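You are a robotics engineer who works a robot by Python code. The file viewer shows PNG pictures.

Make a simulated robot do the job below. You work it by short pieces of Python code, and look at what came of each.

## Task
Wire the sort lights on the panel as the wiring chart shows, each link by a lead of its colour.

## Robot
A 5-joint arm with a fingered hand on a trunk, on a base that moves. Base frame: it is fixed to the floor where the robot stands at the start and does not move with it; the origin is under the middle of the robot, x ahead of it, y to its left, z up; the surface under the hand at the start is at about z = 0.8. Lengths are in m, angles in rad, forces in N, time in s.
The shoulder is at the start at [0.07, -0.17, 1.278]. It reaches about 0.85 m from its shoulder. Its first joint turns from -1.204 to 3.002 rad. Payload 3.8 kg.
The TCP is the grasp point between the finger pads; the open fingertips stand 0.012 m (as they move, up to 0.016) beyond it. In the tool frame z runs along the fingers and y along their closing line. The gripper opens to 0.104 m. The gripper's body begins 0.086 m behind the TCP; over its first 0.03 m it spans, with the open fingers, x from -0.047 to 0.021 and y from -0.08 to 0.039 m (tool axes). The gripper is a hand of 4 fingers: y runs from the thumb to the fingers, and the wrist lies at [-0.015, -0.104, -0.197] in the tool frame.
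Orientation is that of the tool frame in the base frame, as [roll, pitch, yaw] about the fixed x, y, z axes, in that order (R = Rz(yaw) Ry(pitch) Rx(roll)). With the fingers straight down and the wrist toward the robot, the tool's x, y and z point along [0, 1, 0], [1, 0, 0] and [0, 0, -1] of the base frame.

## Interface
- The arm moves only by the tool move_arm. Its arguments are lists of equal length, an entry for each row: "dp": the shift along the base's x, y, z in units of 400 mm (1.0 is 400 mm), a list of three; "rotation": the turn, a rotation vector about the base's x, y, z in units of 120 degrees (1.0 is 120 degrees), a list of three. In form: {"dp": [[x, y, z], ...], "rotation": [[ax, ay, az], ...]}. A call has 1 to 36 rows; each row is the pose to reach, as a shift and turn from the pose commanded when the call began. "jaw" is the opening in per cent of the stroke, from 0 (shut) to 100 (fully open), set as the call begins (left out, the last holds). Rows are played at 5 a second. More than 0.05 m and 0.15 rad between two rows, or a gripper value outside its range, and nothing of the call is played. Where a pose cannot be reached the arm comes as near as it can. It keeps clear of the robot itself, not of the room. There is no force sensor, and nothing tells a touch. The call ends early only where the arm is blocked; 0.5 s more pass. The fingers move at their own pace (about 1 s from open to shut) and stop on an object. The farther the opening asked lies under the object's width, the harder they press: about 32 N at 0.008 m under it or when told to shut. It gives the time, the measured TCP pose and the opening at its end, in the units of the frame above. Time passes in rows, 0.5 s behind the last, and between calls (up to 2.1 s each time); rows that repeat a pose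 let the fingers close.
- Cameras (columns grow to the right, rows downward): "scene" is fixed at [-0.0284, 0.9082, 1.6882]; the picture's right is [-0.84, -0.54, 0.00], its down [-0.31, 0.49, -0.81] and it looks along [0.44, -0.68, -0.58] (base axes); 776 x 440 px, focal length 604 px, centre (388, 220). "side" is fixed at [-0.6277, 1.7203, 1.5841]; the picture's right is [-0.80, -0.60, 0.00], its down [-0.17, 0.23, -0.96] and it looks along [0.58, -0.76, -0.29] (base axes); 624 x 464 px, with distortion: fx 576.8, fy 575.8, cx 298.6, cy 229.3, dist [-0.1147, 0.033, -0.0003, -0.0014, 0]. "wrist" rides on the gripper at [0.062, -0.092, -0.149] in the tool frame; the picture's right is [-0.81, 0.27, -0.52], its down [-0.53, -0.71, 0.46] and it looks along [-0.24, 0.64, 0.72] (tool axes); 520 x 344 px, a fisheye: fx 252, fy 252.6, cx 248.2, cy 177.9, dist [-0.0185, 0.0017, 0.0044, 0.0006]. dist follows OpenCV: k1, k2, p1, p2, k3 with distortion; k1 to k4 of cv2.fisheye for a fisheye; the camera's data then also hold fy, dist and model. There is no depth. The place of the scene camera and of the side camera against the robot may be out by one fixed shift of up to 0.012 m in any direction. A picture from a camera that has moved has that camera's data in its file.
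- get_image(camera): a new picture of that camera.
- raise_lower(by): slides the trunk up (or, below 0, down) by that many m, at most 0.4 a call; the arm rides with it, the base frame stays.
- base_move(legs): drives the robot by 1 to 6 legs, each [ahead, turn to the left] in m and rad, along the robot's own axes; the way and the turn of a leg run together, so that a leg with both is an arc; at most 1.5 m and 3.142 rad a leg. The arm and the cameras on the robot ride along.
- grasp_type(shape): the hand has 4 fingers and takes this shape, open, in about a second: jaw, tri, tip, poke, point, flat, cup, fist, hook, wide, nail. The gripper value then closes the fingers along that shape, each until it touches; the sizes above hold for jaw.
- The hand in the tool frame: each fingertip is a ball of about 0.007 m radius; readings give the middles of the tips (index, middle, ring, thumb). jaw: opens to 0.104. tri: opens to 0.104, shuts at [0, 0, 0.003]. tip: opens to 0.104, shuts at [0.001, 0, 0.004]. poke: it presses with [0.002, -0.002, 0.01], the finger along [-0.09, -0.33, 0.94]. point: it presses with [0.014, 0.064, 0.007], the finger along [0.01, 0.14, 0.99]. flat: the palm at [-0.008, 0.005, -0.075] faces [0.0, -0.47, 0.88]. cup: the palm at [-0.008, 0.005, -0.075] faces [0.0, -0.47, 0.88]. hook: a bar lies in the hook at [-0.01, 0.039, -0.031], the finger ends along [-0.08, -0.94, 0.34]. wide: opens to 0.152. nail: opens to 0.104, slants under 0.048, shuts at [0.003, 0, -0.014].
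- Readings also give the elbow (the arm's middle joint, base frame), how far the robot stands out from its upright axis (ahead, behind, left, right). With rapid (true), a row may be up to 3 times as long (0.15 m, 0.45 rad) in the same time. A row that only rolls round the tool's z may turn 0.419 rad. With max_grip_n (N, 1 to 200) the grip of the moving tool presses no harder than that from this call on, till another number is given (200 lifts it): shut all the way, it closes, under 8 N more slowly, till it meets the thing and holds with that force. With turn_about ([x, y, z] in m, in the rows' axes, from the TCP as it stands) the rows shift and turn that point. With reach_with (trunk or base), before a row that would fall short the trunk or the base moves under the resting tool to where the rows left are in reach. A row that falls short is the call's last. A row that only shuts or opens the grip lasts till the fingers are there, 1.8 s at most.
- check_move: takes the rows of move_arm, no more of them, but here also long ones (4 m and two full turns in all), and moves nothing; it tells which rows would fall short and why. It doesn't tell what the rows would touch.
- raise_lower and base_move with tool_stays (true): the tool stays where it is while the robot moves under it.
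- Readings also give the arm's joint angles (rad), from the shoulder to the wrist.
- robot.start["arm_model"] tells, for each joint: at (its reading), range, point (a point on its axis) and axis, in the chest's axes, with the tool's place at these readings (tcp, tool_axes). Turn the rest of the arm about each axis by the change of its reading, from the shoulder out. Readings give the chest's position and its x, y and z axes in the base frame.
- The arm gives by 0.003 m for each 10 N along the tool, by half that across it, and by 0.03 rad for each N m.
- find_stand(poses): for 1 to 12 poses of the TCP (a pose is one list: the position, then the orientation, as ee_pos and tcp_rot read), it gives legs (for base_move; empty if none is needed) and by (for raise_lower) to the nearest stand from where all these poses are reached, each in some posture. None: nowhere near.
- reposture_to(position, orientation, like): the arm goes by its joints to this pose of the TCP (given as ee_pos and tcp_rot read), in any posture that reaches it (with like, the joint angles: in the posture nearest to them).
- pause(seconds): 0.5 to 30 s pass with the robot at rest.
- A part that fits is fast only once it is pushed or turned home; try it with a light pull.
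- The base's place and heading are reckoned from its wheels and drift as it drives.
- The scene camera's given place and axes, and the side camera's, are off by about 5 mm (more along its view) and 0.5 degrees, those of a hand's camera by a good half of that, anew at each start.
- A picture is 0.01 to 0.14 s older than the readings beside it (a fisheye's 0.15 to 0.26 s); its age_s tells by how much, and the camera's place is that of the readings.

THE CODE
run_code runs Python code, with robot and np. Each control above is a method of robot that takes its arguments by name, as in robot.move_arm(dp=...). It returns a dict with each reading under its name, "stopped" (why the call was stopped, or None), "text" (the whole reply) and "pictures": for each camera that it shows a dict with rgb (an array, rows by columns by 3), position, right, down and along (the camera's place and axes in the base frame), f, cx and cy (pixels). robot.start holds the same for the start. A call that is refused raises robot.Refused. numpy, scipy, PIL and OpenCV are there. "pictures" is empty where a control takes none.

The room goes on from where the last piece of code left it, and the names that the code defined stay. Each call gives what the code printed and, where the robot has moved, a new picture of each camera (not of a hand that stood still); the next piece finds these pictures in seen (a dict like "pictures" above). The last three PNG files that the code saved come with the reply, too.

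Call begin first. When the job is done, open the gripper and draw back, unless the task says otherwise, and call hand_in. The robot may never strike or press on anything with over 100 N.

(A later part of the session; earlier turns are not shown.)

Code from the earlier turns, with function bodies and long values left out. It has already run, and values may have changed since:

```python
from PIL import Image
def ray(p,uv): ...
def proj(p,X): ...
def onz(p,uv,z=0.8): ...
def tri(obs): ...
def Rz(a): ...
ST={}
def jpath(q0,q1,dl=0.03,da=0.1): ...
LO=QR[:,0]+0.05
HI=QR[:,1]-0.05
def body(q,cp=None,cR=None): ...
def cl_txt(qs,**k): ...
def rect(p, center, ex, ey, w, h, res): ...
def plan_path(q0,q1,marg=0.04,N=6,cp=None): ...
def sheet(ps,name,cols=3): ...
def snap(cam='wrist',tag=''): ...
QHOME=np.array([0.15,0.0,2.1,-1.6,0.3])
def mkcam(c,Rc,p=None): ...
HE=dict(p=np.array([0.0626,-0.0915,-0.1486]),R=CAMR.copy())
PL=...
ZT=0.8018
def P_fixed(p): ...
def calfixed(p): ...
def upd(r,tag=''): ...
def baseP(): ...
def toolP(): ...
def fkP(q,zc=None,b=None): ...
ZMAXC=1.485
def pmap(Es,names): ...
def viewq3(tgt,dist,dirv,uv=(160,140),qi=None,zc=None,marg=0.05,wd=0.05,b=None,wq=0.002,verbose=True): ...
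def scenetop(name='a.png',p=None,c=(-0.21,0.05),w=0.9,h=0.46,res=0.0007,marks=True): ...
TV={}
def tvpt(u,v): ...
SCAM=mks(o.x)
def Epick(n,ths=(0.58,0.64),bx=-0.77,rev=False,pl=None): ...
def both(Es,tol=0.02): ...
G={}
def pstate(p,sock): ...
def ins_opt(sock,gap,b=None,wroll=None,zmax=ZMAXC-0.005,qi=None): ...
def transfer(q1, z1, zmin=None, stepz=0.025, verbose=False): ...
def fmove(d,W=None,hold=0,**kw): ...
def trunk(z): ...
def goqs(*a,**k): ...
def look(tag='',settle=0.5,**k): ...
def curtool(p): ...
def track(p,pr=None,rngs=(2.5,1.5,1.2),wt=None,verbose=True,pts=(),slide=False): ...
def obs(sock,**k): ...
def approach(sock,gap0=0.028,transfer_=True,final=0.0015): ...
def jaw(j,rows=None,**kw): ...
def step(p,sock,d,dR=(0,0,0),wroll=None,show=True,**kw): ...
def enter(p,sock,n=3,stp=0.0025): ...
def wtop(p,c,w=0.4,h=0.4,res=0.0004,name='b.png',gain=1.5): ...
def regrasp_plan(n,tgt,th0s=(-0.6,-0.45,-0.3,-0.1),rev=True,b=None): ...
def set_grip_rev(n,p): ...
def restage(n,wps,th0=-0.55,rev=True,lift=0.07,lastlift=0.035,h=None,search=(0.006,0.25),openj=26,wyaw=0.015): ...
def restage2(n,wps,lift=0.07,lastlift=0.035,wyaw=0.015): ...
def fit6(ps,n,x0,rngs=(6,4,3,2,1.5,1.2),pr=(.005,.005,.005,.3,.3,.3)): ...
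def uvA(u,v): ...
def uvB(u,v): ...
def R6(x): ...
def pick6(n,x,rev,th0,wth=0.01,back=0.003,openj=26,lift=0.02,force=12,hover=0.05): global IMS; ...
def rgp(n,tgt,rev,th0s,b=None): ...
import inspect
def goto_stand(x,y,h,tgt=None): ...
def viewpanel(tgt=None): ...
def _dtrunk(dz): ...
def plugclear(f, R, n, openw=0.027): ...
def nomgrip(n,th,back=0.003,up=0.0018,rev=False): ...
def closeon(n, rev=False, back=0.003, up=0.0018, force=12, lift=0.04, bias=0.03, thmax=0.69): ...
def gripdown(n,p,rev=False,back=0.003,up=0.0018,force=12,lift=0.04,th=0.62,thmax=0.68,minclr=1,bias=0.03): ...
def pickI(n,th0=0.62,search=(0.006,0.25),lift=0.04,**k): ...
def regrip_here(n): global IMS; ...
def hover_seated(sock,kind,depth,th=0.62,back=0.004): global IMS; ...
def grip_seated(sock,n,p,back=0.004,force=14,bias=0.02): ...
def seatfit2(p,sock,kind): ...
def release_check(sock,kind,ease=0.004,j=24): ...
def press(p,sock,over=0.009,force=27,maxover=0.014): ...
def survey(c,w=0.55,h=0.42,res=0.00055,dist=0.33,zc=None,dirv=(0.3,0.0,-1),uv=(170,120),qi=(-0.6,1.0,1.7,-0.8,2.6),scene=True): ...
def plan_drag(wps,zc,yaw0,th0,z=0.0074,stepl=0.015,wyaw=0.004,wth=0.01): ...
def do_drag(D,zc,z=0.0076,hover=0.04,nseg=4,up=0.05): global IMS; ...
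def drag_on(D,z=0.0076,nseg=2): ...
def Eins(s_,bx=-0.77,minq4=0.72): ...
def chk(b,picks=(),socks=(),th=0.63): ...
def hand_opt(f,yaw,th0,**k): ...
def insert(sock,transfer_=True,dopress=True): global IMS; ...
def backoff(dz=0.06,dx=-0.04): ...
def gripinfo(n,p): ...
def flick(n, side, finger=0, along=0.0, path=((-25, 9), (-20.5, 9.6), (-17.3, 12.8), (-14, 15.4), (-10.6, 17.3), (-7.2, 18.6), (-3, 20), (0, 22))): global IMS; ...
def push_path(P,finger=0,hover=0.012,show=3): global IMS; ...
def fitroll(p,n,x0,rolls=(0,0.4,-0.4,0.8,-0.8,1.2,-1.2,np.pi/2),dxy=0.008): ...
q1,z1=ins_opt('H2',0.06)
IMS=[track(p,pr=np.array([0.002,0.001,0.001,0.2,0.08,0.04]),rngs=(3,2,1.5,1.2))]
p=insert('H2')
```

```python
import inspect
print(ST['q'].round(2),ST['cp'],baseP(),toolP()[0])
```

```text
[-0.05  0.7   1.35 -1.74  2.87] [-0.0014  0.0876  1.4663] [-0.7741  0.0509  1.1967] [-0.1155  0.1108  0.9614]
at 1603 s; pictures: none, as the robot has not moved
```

```python
fmove([-0.05,0,0.0],W=np.eye(3)*0.005)
trunk(1.48)
q=viewq3([0.14,0.15,ZT],0.62,[0.12,0,-1],uv=(200,120),qi=[1.19,0.9,0.4,-1.63,2.95],zc=1.48,marg=0.06)
wp=plan_path(ST['q'],q,marg=0.06)
b=baseP();qa=ST['q']
for w in wp:
    for qq in jpath(qa,w)[::3]:
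        P,rad,nm=body(qq,np.array([b[0],b[1],1.48]),Rz(b[2]))
        print(qq.round(2),fkP(qq)[0].round(3),'maxX %.3f'%(P[:,0]+rad).max(),cl_txt([qq]))
    qa=w
```

```text
view q [ 1.2   0.75  0.4  -1.49  2.95] tcp [0.065 0.311 1.222] cam [0.037 0.278 1.402] pix [211. 131.] [(0.393, 'tip'), (0.06, 'tip'), (0.804, 'upper')]
[-0.09  0.66  1.5  -1.85  2.86] [-0.155  0.13   0.977] maxX -0.146 [(0.164, 'tip'), (0.146, 'tip'), (0.664, 'upper')]
[ 0.1   0.64  1.36 -1.8   2.61] [-0.128  0.188  0.987] maxX -0.111 [(0.173, 'tip'), (0.113, 'cam'), (0.713, 'upper')]
[ 0.3   0.62  1.22 -1.76  2.39] [-0.107  0.248  1.005] maxX -0.083 [(0.19, 'tip'), (0.092, 'cam'), (0.749, 'upper')]
[ 0.49  0.58  1.08 -1.72  2.29] [-0.093  0.312  1.032] maxX -0.063 [(0.214, 'tip'), (0.077, 'tip'), (0.774, 'upper')]
[ 0.69  0.53  0.94 -1.69  2.43] [-0.082  0.376  1.068] maxX -0.048 [(0.247, 'tip'), (0.07, 'tip'), (0.799, 'upper')]
[ 0.86  0.52  0.8  -1.64  2.61] [-0.059  0.415  1.115] maxX -0.030 [(0.29, 'tip'), (0.05, 'tip'), (0.815, 'upper')]
[ 0.96  0.59  0.73 -1.56  2.71] [-0.003  0.408  1.173] maxX 0.009 [(0.346, 'tip'), (0.013, 'tip'), (0.815, 'upper')]
[ 1.07  0.66  0.66 -1.47  2.81] [0.048 0.391 1.232] maxX 0.062 [(0.403, 'tip'), (0.07, 'tip'), (0.812, 'upper')]
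[ 1.11  0.69  0.59 -1.48  2.85] [0.055 0.371 1.229] maxX 0.070 [(0.4, 'tip'), (0.067, 'tip'), (0.81, 'upper')]
[ 1.2   0.75  0.4  -1.49  2.95] [0.065 0.311 1.218] maxX 0.085 [(0.389, 'tip'), (0.056, 'tip'), (0.804, 'upper')]
at 1605 s; pictures: scene, wrist, side
```

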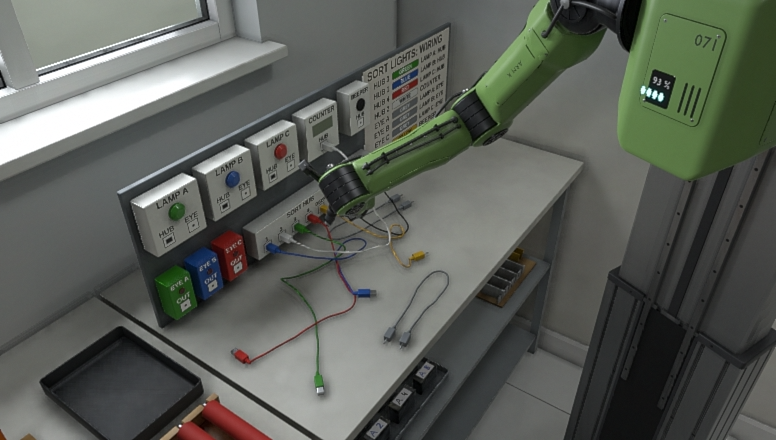

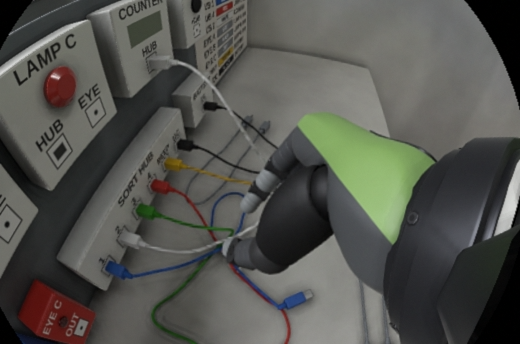

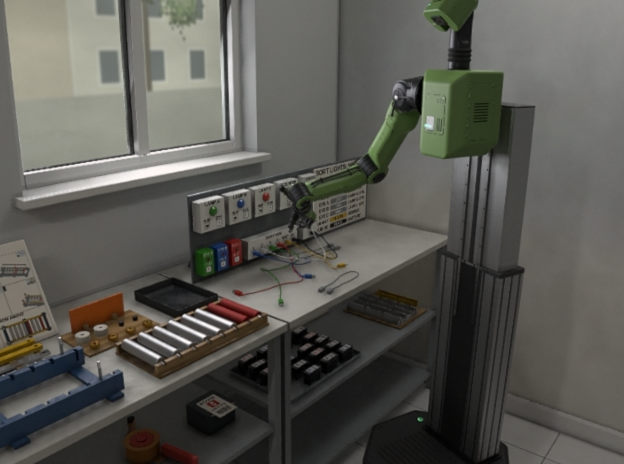

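```python
qv=q.copy()
def showpath(wp,zc,stepn=3):
    b=baseP();qa=ST['q']
    for w in wp:
        w=np.array(w,float)
        for qq in list(jpath(qa,w)[::stepn])+[w]:
            P,rad,nm=body(qq,np.array([b[0],b[1],zc]),Rz(b[2]))
            print(qq.round(2),fkP(qq,zc)[0].round(3),'maxX %.3f'%(P[:,0]+rad).max(),cl_txt([qq],zc=zc))
        qa=w
print(LO,HI)
wp=[[0.5,0.62,1.9,-1.7,2.86],[1.2,0.75,1.4,-1.49,2.95],qv]
showpath(wp,1.48)
```

```text
[-1.1019 -0.13    0.4    -1.9571 -2.952 ] [2.9171 1.4    2.4633 1.9571 2.952 ]
[-0.11  0.66  1.57 -1.85  2.93] [-0.16   0.138  0.99 ] maxX -0.150 [(0.176, 'tip'), (0.15, 'tip'), (0.658, 'upper')]
[ 0.    0.66  1.63 -1.83  2.92] [-0.146  0.214  1.03 ] maxX -0.134 [(0.212, 'tip'), (0.134, 'tip'), (0.687, 'upper')]
[ 0.12  0.65  1.69 -1.8   2.9 ] [-0.135  0.283  1.082] maxX -0.121 [(0.26, 'tip'), (0.121, 'tip'), (0.716, 'upper')]
[ 0.23  0.64  1.76 -1.77  2.89] [-0.128  0.343  1.145] maxX -0.112 [(0.32, 'tip'), (0.112, 'tip'), (0.74, 'upper')]
[ 0.35  0.63  1.82 -1.74  2.88] [-0.126  0.394  1.217] maxX -0.108 [(0.371, 'upper'), (0.125, 'tip'), (0.754, 'upper')]
[ 0.46  0.62  1.88 -1.71  2.86] [-0.13   0.432  1.295] maxX -0.109 [(0.385, 'upper'), (0.176, 'tip'), (0.767, 'upper')]
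[ 0.5   0.62  1.9  -1.7   2.86] [-0.132  0.442  1.323] maxX -0.111 [(0.39, 'upper'), (0.199, 'tip'), (0.772, 'upper')]
[ 0.56  0.63  1.86 -1.68  2.87] [-0.117  0.447  1.346] maxX -0.096 [(0.401, 'upper'), (0.21, 'tip'), (0.777, 'upper')]
[ 0.73  0.66  1.73 -1.63  2.89] [-0.074  0.452  1.418] maxX -0.053 [(0.439, 'upper'), (0.261, 'palm2'), (0.789, 'upper')]
[ 0.91  0.7   1.61 -1.58  2.91] [-0.034  0.445  1.493] maxX -0.013 [(0.481, 'upper'), (0.31, 'palm2'), (0.798, 'upper')]
[ 1.08  0.73  1.48 -1.52  2.94] [0.    0.423 1.566] maxX 0.021 [(0.526, 'upper'), (0.327, 'upper'), (0.803, 'upper')]
[ 1.2   0.75  1.4  -1.49  2.95] [0.021 0.402 1.612] maxX 0.042 [(0.556, 'upper'), (0.343, 'upper'), (0.805, 'upper')]
[ 1.2   0.75  1.33 -1.49  2.95] [0.035 0.403 1.588] maxX 0.054 [(0.556, 'upper'), (0.343, 'upper'), (0.805, 'upper')]
[ 1.2   0.75  1.13 -1.49  2.95] [0.068 0.397 1.511] maxX 0.083 [(0.556, 'upper'), (0.323, 'palm2'), (0.804, 'upper')]
[ 1.2   0.75  0.93 -1.49  2.95] [0.087 0.384 1.43 ] maxX 0.098 [(0.556, 'upper'), (0.259, 'palm2'), (0.804, 'upper')]
[ 1.2   0.75  0.73 -1.49  2.95] [0.091 0.362 1.349] maxX 0.105 [(0.517, 'tip'), (0.184, 'tip'), (0.804, 'upper')]
[ 1.2   0.75  0.53 -1.49  2.95] [0.08  0.333 1.271] maxX 0.098 [(0.44, 'tip'), (0.107, 'tip'), (0.804, 'upper')]
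[ 1.2   0.75  0.4  -1.49  2.95] [0.065 0.311 1.222] maxX 0.085 [(0.393, 'tip'), (0.06, 'tip'), (0.804, 'upper')]
at 1605 s; pictures: none, as the robot has not moved
```

```python
goqs([np.array(w) for w in wp[:2]]+[np.array([1.19,0.8,0.55,-1.62,2.95])])
upd(robot.pause(seconds=0.6),'pause')
p=snap()
Image.fromarray(np.clip(p['rgb'].astype(float)*1.6,0,255).astype(np.uint8)).resize((1300,860),Image.LANCZOS).save('a.png')
```

```text
at 1616 s; pictures: scene, wrist, side, a.png
```

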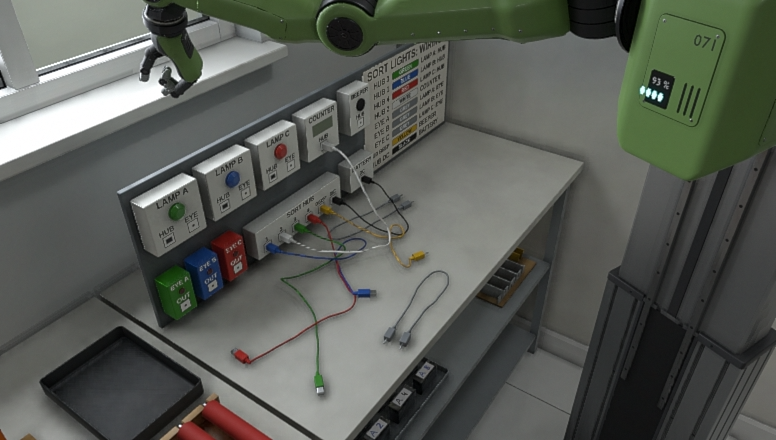

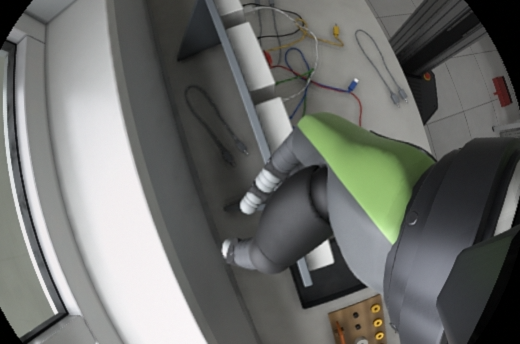

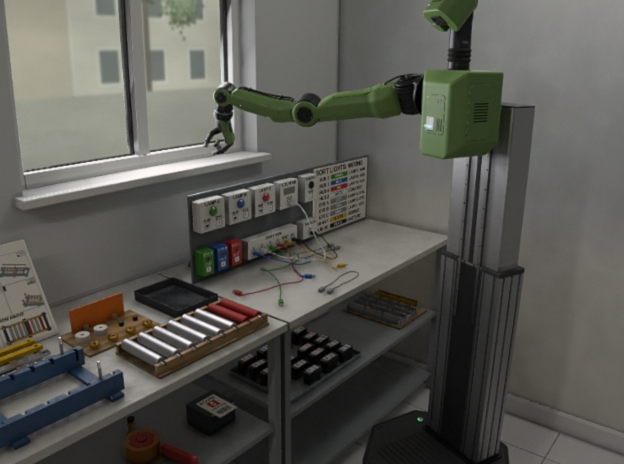

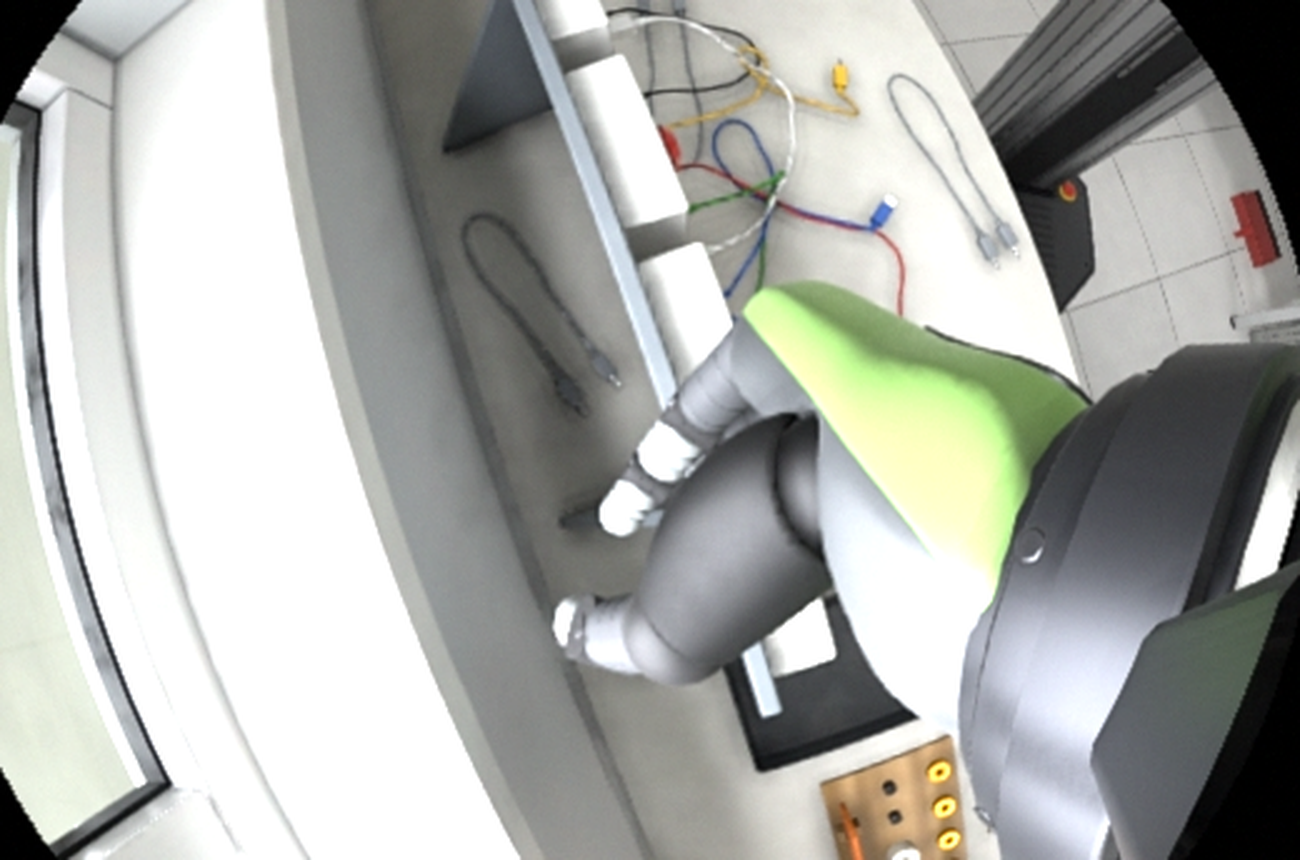

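```python
pB1=p
def camfk(p):
    tp,tR=toolP(); p['tp'],p['tR']=tp,tR; p['P']=mkcam(tp+tR@HE['p'],tR@HE['R']); return p
camfk(pB1); print(pB1['P'])
wtop(pB1,(0.05,0.15),0.9,0.6,0.0008,name='b.png',gain=2.0)
print(TV)
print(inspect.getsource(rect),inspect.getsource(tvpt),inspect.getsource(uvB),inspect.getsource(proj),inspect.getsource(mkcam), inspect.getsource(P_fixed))
```

```text
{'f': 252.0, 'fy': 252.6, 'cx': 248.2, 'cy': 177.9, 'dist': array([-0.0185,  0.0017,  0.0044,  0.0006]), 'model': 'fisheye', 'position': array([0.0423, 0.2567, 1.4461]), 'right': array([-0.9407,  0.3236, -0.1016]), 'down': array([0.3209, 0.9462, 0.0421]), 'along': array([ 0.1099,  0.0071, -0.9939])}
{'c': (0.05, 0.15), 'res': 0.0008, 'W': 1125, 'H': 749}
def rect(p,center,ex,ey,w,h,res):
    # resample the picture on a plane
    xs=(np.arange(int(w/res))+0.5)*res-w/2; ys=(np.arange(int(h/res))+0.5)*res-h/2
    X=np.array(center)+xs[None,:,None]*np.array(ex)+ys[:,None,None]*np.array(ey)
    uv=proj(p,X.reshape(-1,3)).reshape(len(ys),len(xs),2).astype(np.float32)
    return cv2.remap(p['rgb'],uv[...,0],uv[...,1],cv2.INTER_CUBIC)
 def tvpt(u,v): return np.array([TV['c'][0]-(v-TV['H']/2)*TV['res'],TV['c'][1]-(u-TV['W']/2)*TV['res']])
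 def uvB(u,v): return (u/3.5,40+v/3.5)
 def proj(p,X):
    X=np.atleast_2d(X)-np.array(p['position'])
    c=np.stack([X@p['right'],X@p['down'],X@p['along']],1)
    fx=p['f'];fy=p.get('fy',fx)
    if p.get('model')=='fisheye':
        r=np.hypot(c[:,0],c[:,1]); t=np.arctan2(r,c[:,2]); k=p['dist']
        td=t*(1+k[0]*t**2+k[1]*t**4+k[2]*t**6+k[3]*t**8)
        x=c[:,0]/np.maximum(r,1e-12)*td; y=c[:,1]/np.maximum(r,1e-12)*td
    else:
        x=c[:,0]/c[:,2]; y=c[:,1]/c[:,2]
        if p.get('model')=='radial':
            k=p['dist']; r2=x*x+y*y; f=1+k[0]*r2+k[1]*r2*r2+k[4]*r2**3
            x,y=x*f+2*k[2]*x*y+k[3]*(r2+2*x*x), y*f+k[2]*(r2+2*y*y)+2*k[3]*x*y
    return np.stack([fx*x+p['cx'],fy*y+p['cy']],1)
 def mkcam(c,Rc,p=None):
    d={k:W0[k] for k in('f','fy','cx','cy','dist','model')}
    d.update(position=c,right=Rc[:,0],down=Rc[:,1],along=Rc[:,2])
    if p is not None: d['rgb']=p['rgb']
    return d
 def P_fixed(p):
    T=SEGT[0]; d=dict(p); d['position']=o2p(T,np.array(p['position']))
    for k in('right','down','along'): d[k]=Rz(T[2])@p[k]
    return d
at 1616 s; pictures: b.png
```

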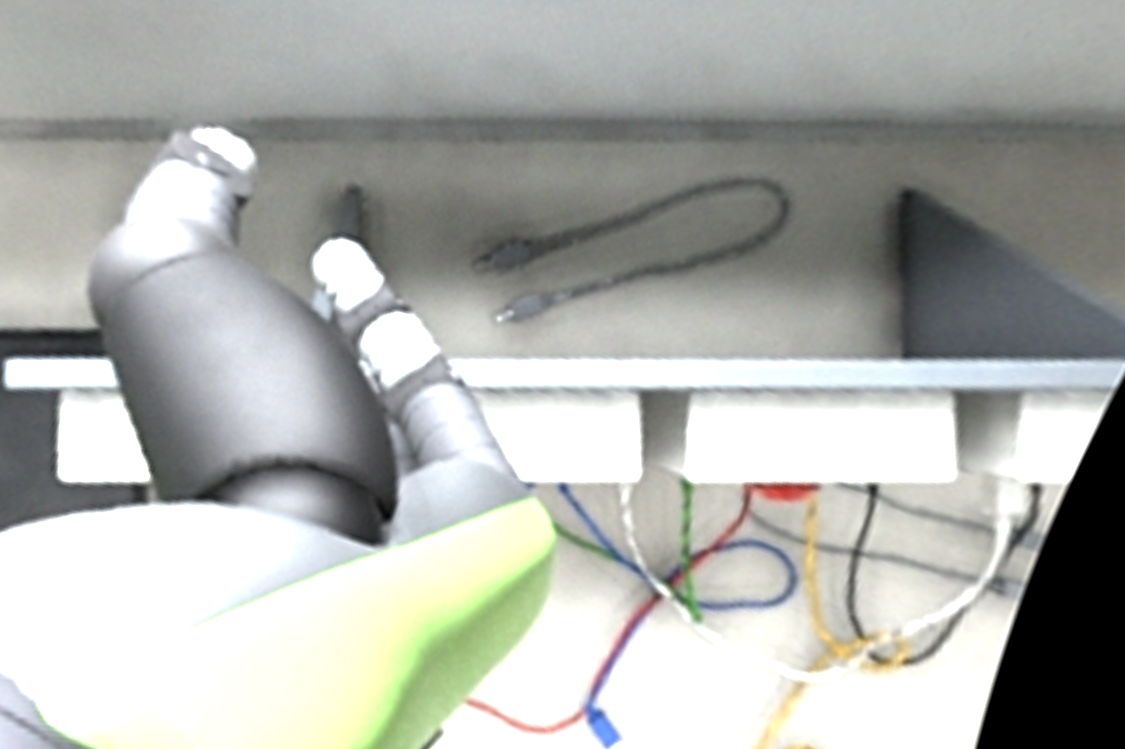

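```python
PL['d1']=[0.105,0.178,1.95]; PL['d2']=[0.145,0.192,1.8]
ps=snap('side'); pc=snap('scene')
def big(p,box,sc,name,gain=1.8):
    x0,y0,x1,y1=box
    im=Image.fromarray(np.clip(255*(p['rgb'][y0:y1,x0:x1]/255.)**0.7*gain/1.5,0,255).astype(np.uint8)).resize(((x1-x0)*sc,(y1-y0)*sc),Image.LANCZOS); im.save(name)
big(ps,(250,250,600,464),4,'a.png',2.0)
big(ps,(0,130,330,464),4,'b.png',1.7)
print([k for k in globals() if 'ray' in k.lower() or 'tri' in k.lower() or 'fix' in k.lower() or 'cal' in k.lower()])
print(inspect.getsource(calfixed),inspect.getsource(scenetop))
```

```text
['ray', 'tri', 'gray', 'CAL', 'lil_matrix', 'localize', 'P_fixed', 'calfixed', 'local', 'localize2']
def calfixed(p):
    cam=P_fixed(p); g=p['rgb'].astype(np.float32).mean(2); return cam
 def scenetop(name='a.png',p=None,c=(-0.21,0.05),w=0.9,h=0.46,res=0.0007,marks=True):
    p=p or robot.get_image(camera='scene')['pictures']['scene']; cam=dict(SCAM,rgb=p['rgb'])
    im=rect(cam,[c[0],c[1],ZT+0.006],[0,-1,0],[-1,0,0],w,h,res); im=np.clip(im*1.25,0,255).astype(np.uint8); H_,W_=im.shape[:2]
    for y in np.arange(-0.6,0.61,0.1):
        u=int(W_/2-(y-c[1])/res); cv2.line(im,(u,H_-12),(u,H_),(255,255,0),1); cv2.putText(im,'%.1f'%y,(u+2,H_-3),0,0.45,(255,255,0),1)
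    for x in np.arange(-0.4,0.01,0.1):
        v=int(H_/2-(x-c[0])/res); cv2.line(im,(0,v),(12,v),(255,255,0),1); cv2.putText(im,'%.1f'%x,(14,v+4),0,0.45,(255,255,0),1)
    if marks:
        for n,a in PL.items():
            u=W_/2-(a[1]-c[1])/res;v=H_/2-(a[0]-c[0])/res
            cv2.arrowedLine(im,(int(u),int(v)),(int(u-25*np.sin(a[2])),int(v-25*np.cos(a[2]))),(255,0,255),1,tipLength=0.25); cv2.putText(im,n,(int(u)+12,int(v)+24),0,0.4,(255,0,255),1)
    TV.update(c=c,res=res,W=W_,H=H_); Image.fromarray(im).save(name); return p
at 1616 s; pictures: a.png, b.png
```

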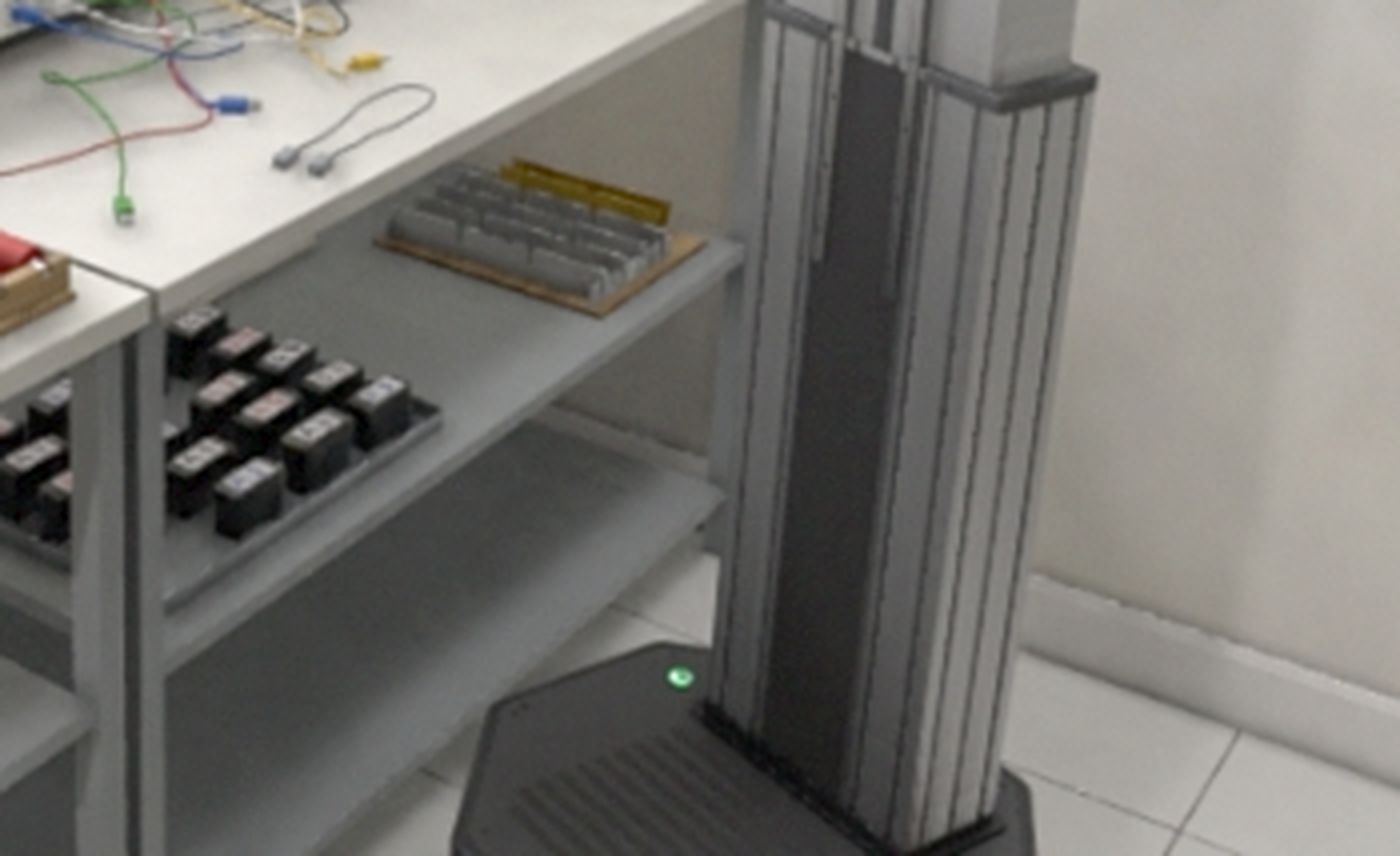

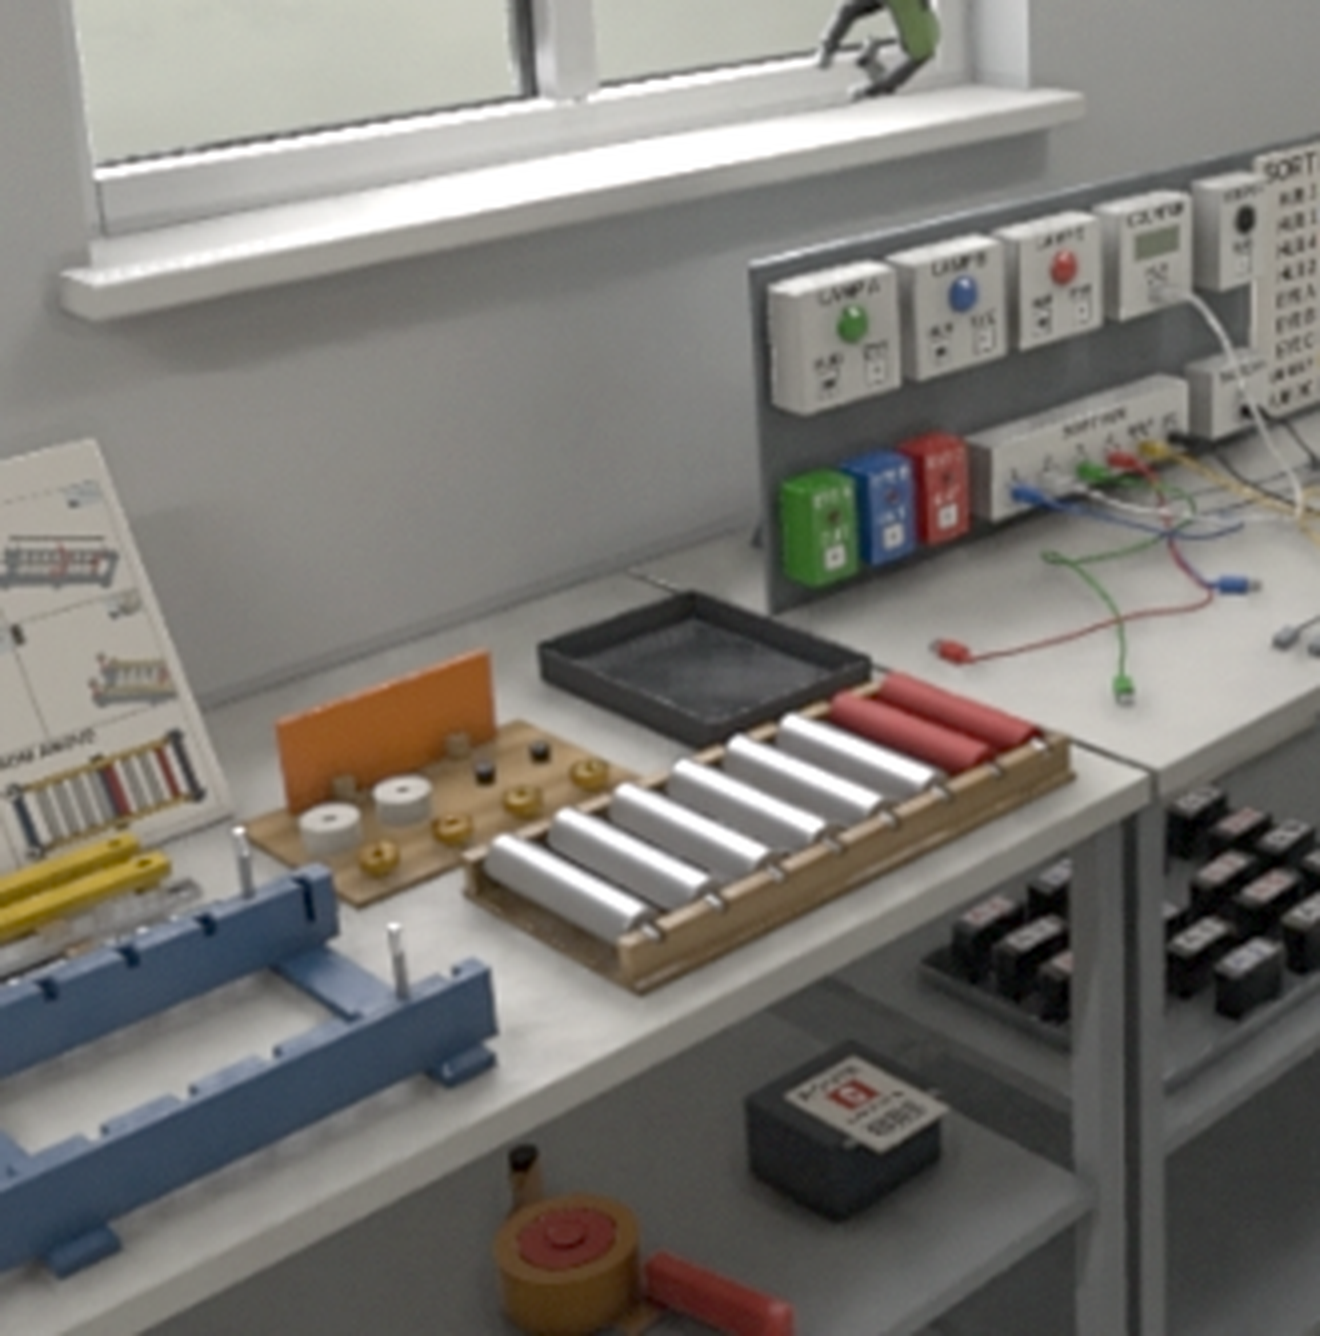

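```python
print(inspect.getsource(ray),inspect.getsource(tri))
SDc=P_fixed(ps); SCc=dict(SCAM)
print({k:v for k,v in SDc.items() if k!='rgb'})
def hit(cam,u,v,ax,val):
    r=ray(cam,u,v) 
    d=r[1] if isinstance(r,tuple) else r
    c=np.array(cam['position']); t=(val-c[ax])/d[ax]; return c+t*d
A=lambda u,v:(250+u/4-0.5,250+v/4-0.5)
B=lambda u,v:(u/4-0.5,130+v/4-0.5)
for nm,uv in [('table top front left corner',A(156,293)),('mid shelf top R',A(740,243)),('mid shelf top L',A(165,650)),('low shelf top R',A(722,492)),('low shelf bot R',A(720,508)),('low shelf top L',A(285,856)),('leg foot',A(715,552))]:
    print(nm,hit(SDc,*uv,0,-0.43).round(3),hit(SDc,*uv,0,-0.41).round(3))
b=baseP(); Rb=Rz(b[2])
for nm,uv in [('b1',A(490,708)),('b2',A(660,642)),('b3',A(455,840)),('col FR',A(705,705)),('col FL',A(895,856)),('col BL',A(995,822)),('b4',A(1025,785))]:
    print(nm,[(z,(Rb.T@(hit(SDc,*uv,2,z)-[b[0],b[1],0]))[:2].round(3)) for z in (0.1,0.15,0.2,0.25)])
```

```text
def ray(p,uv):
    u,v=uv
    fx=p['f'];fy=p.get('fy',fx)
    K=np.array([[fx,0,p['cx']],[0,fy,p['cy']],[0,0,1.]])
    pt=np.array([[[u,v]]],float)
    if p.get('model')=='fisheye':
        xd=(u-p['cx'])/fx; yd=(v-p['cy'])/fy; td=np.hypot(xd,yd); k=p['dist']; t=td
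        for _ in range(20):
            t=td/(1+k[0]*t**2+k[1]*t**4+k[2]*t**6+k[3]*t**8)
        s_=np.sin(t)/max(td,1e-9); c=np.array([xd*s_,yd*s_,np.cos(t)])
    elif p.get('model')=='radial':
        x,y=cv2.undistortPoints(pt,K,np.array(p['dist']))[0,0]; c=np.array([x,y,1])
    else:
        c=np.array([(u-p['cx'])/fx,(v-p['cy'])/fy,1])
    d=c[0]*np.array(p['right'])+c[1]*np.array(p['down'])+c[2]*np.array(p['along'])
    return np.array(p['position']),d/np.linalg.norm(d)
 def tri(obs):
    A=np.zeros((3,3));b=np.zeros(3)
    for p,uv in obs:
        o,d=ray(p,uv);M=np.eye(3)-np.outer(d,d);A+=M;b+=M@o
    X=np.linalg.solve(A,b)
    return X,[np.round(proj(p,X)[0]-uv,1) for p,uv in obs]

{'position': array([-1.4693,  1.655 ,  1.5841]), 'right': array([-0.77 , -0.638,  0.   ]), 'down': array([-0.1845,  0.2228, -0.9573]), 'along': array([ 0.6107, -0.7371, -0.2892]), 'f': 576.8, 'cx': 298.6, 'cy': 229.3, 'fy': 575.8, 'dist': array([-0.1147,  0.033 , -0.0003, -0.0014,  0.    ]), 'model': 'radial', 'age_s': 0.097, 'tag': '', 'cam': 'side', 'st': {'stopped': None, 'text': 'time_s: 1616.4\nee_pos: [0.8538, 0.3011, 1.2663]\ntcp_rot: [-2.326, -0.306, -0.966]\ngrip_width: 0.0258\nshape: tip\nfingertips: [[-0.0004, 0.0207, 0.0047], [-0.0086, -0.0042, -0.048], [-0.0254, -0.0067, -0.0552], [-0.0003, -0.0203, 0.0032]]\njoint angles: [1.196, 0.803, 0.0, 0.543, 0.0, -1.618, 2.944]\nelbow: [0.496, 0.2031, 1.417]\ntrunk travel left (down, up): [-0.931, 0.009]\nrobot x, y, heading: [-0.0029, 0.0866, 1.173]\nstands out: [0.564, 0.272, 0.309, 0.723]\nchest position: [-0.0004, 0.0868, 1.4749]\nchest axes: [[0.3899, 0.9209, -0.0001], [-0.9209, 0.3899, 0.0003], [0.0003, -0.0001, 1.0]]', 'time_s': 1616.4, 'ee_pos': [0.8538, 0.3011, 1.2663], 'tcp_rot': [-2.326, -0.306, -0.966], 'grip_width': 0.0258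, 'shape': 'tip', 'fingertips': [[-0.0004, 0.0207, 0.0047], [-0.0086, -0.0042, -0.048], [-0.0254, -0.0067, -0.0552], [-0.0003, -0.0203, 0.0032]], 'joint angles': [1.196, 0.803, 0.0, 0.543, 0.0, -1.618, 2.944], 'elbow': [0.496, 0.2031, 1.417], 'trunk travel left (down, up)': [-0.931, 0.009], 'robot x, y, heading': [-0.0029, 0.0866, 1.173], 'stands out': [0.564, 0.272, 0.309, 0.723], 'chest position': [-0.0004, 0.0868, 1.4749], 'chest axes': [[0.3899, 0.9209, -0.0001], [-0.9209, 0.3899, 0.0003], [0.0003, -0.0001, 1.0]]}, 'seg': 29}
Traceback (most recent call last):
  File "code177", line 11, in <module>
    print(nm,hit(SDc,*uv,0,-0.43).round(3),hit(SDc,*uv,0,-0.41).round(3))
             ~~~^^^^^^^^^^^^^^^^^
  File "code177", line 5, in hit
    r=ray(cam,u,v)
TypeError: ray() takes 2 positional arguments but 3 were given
at 1616 s; pictures: none, as the robot has not moved
```

```python
def hit(cam,u,v,ax,val):
    c,d=ray(cam,(u,v)); t=(val-c[ax])/d[ax]; return c+t*d
for nm,uv in [('table top front left corner',A(156,293)),('mid shelf top R',A(740,243)),('mid shelf top L',A(165,650)),('low shelf top R',A(722,492)),('low shelf bot R',A(720,508)),('low shelf top L',A(285,856)),('leg foot',A(715,552)),('left tbl shelf',A(88,712))]:
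    print(nm,hit(SDc,*uv,0,-0.43).round(3),hit(SDc,*uv,0,-0.41).round(3))
b=baseP(); Rb=Rz(b[2])
for nm,uv in [('b1',A(490,708)),('b2',A(660,642)),('b3',A(455,840)),('col FR',A(705,705)),('col FL',A(895,856)),('col BL',A(995,822)),('b4',A(1025,785))]:
    print(nm,[(z,(Rb.T@(hit(SDc,*uv,2,z)-[b[0],b[1],0]))[:2].round(3)) for z in (0.1,0.15,0.2,0.25)])
print('sill corner',tri([(SDc,B(1083,95)),(SCc,(287,47))]))
print('panel corner',tri([(SDc,B(752,265)),(SCc,(119,193))]))
for X in (0.17,0.19,0.21): print(hit(SDc,*B(85,292),0,X).round(3),hit(SDc,*B(85,320),0,X).round(3),hit(SDc,*B(1083,95),0,X).round(3))
```

```text
table top front left corner [-0.43   0.449  0.806] [-0.41   0.426  0.791]
mid shelf top R [-0.43  -0.565  0.483] [-0.41  -0.608  0.462]
mid shelf top L [-0.43   0.44   0.481] [-0.41   0.417  0.46 ]
low shelf top R [-0.43  -0.574  0.156] [-0.41  -0.617  0.129]
low shelf bot R [-0.43  -0.573  0.135] [-0.41  -0.615  0.107]
low shelf top L [-0.43   0.273  0.169] [-0.41   0.247  0.141]
leg foot [-0.43  -0.57   0.076] [-0.41  -0.613  0.047]
left tbl shelf [-0.43   0.533  0.473] [-0.41   0.512  0.451]
b1 [(0.1, array([-0.019, -0.405])), (0.15, array([ 0.024, -0.35 ])), (0.2, array([ 0.066, -0.295])), (0.25, array([ 0.108, -0.24 ]))]
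b2 [(0.1, array([-0.251, -0.409])), (0.15, array([-0.201, -0.354])), (0.2, array([-0.151, -0.298])), (0.25, array([-0.101, -0.243]))]
b3 [(0.1, array([ 0.134, -0.249])), (0.15, array([ 0.171, -0.199])), (0.2, array([ 0.209, -0.149])), (0.25, array([ 0.246, -0.099]))]
col FR [(0.1, array([-0.218, -0.295])), (0.15, array([-0.169, -0.243])), (0.2, array([-0.12 , -0.192])), (0.25, array([-0.071, -0.14 ]))]
col FL [(0.1, array([-0.217, -0.014])), (0.15, array([-0.168,  0.028])), (0.2, array([-0.119,  0.07 ])), (0.25, array([-0.07 ,  0.112]))]
col BL [(0.1, array([-0.338,  0.001])), (0.15, array([-0.285,  0.042])), (0.2, array([-0.232,  0.084])), (0.25, array([-0.179,  0.125]))]
b4 [(0.1, array([-0.408, -0.024])), (0.15, array([-0.353,  0.018])), (0.2, array([-0.297,  0.061])), (0.25, array([-0.242,  0.103]))]
sill corner (array([ 0.1681, -0.1349,  1.1884]), [array([0.2, 0. ]), array([-0.4, -0.1])])
panel corner (array([0.0373, 0.4293, 1.128 ]), [array([-0., -0.]), array([ 0., -0.])])
[0.17  0.945 1.185] [0.17  0.948 1.164] [ 0.17  -0.136  1.188]
[0.19  0.937 1.18 ] [0.19  0.94  1.159] [ 0.19  -0.157  1.183]
[0.21  0.928 1.175] [0.21  0.931 1.154] [ 0.21  -0.179  1.179]
at 1616 s; pictures: none, as the robot has not moved
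```

```python
HID={'d1':PL.pop('d1'),'d2':PL.pop('d2')}
goqs([np.array([1.2,0.75,1.4,-1.49,2.95]),np.array([0.5,0.62,1.9,-1.7,2.86])])
print(QHOME)
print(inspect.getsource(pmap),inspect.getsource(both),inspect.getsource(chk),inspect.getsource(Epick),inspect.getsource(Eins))
pmap([Epick('r1'),Eins('LC_H')],['r1','LC_H'])
```

```text
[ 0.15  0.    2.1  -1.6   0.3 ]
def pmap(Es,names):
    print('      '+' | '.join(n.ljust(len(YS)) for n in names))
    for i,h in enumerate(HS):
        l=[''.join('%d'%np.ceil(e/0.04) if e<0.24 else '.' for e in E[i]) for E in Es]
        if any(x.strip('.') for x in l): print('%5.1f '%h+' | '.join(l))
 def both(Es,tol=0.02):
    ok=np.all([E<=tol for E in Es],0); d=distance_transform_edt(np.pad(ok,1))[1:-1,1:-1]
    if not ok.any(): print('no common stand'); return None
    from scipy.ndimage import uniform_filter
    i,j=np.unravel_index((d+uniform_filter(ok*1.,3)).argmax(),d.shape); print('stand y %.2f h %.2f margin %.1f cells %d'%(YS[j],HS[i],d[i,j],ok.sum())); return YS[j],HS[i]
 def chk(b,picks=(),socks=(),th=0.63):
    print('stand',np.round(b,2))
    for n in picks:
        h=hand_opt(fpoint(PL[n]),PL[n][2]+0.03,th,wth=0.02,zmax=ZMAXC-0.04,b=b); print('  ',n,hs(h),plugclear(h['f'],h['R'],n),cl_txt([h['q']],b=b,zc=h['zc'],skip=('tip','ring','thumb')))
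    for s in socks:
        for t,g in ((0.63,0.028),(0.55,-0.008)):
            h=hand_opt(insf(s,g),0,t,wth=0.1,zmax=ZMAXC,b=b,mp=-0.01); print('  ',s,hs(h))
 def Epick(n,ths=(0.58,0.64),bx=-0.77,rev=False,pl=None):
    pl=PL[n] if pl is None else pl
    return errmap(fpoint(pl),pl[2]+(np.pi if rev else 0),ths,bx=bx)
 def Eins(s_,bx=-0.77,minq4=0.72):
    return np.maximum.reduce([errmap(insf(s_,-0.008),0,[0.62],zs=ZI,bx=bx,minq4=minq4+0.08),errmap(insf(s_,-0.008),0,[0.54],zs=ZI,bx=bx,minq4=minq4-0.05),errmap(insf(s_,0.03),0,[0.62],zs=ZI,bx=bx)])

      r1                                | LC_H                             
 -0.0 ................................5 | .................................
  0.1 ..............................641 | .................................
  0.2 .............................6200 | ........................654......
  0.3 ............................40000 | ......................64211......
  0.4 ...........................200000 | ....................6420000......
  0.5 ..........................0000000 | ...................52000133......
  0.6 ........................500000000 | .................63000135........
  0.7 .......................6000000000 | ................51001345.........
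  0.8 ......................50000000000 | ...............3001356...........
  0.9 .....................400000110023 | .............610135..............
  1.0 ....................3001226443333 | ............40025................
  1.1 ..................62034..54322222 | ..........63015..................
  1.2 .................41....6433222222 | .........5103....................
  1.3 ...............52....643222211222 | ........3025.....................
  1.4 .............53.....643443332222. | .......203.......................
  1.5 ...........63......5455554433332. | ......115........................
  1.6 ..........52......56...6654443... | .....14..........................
at 1622 s; pictures: scene, wrist, side
```

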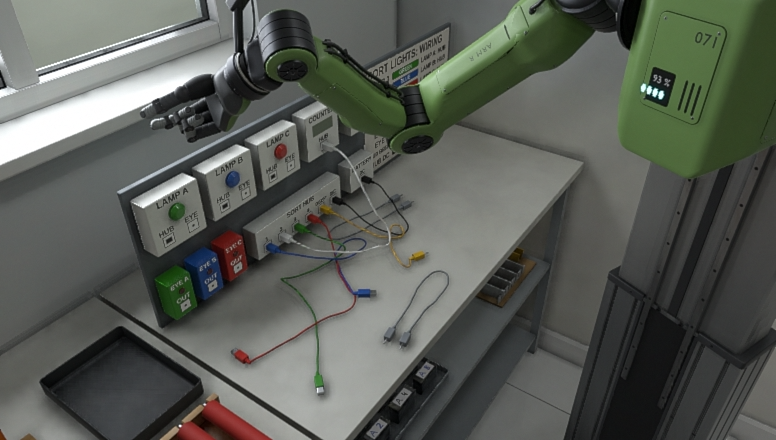

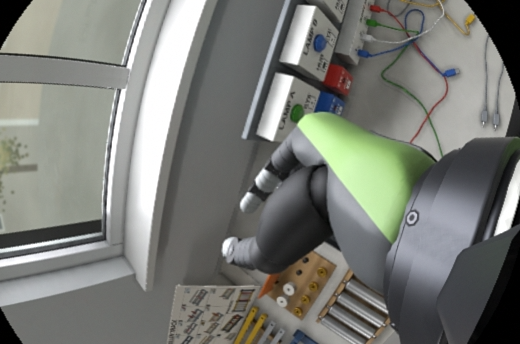

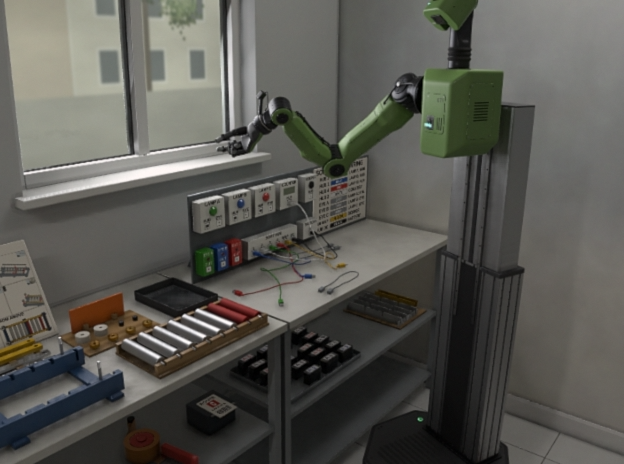

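```python
for bx in (-0.80,-0.84):
    print(bx); pmap([Epick('r1',bx=bx),Eins('LC_H',bx=bx)],['r1','LC_H'])
```

```text
-0.8
      r1                                | LC_H                             
 -0.0 ................................5 | .................................
  0.1 ...............................52 | .................................
  0.2 ..............................410 | .................................
  0.3 ............................52000 | .......................655.......
  0.4 ...........................400000 | .....................64321.......
  0.5 ..........................1000000 | ...................6420001.......
  0.6 ........................500000000 | ..................52000223.......
  0.7 .......................5000000001 | ................63000236.........
  0.8 ......................40000000001 | ...............4100245...........
  0.9 .....................300000000135 | .............6200246.............
  1.0 ...................62000010111444 | ............500146...............
  1.1 ..................410012..5444334 | ...........30036.................
  1.2 ................63003...654433334 | .........61025...................
  1.3 ..............6410.....5443333344 | ........5014.....................
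  1.4 .............520.....65444434444. | .......4026......................
  1.5 ...........6304.....65665544444.. | ......425........................
  1.6 ..........510......6....665554... | ......4..........................
-0.84
      r1                                | LC_H                             
  0.1 ...............................64 | .................................
  0.2 ..............................531 | .................................
  0.3 .............................4100 | .................................
  0.4 ...........................520000 | .................................
  0.5 ..........................3000000 | .....................544.........
  0.6 ........................610000001 | ...................53100.........
  0.7 .......................4000000002 | .................6310012.........
  0.8 ......................30000000023 | ................4100246..........
  0.9 ....................6200000000136 | ..............520024.............
  1.0 ...................40000000012666 | .............300246..............
  1.1 .................6300000011.66666 | ...........62014.................
  1.2 ................5200001...6655566 | ..........50036..................
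  1.3 ..............630001.....6555666. | .........4035....................
  1.4 .............410012....65545666.. | ........426......................
  1.5 ............3000......66566666... | ........1........................
  1.6 ...........200...............6... | .................................
at 1622 s; pictures: none, as the robot has not moved
```

```python
showpath([QHOME],1.48,8)
p=goto_stand(-0.79,0.58,0.7)
p=survey((-0.2,0.27))
```

```text
[ 0.47  0.6   1.92 -1.7   2.78] [-0.146  0.446  1.31 ] maxX -0.124 [(0.383, 'upper'), (0.197, 'tip'), (0.771, 'upper')]
[ 0.38  0.42  1.97 -1.67  2.05] [-0.245  0.483  1.23 ] maxX -0.210 [(0.342, 'upper'), (0.231, 'tip'), (0.775, 'upper')]
[ 0.28  0.24  2.03 -1.64  1.31] [-0.345  0.486  1.165] maxX -0.278 [(0.291, 'tip'), (0.291, 'palm2'), (0.775, 'upper')]
[ 0.19  0.07  2.08 -1.61  0.58] [-0.43   0.47   1.122] maxX -0.359 [(0.25, 'tip'), (0.363, 'palm2'), (0.773, 'upper')]
[ 0.15  0.    2.1  -1.6   0.3 ] [-0.457  0.463  1.111] maxX -0.390 [(0.24, 'tip'), (0.393, 'palm2'), (0.771, 'upper')]
base [-0.7842  0.5763  0.682 ] t 1636.9
view q [-1.01  1.31  1.62 -0.47  2.95] tcp [-0.219  0.303  0.916] cam [-0.267  0.329  1.094] pix [167. 106.] [(0.098, 'tip'), (0.195, 'tip'), (0.877, 'upper')]
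loc n=18 med=0.04 max=0.17 dcam [-3.4 -2.3 -0. ] seg [-0.7761 -0.0348  0.0187]
base [-0.7853  0.5773  0.6751]
view q [-1.1   1.09  1.92 -0.84  2.95] tcp [-0.354  0.31   0.889] cam [-0.373  0.349  1.07 ] pix [176. 128.] [(0.07, 'tip'), (0.335, 'tip'), (0.855, 'upper')]
loc n=8 med=0.03 max=0.05 dcam [ 1.2 -1.1  0.3] seg [-0.7757 -0.035   0.0183]
at 1646 s; pictures: scene, wrist, side, a.png, b.png
```

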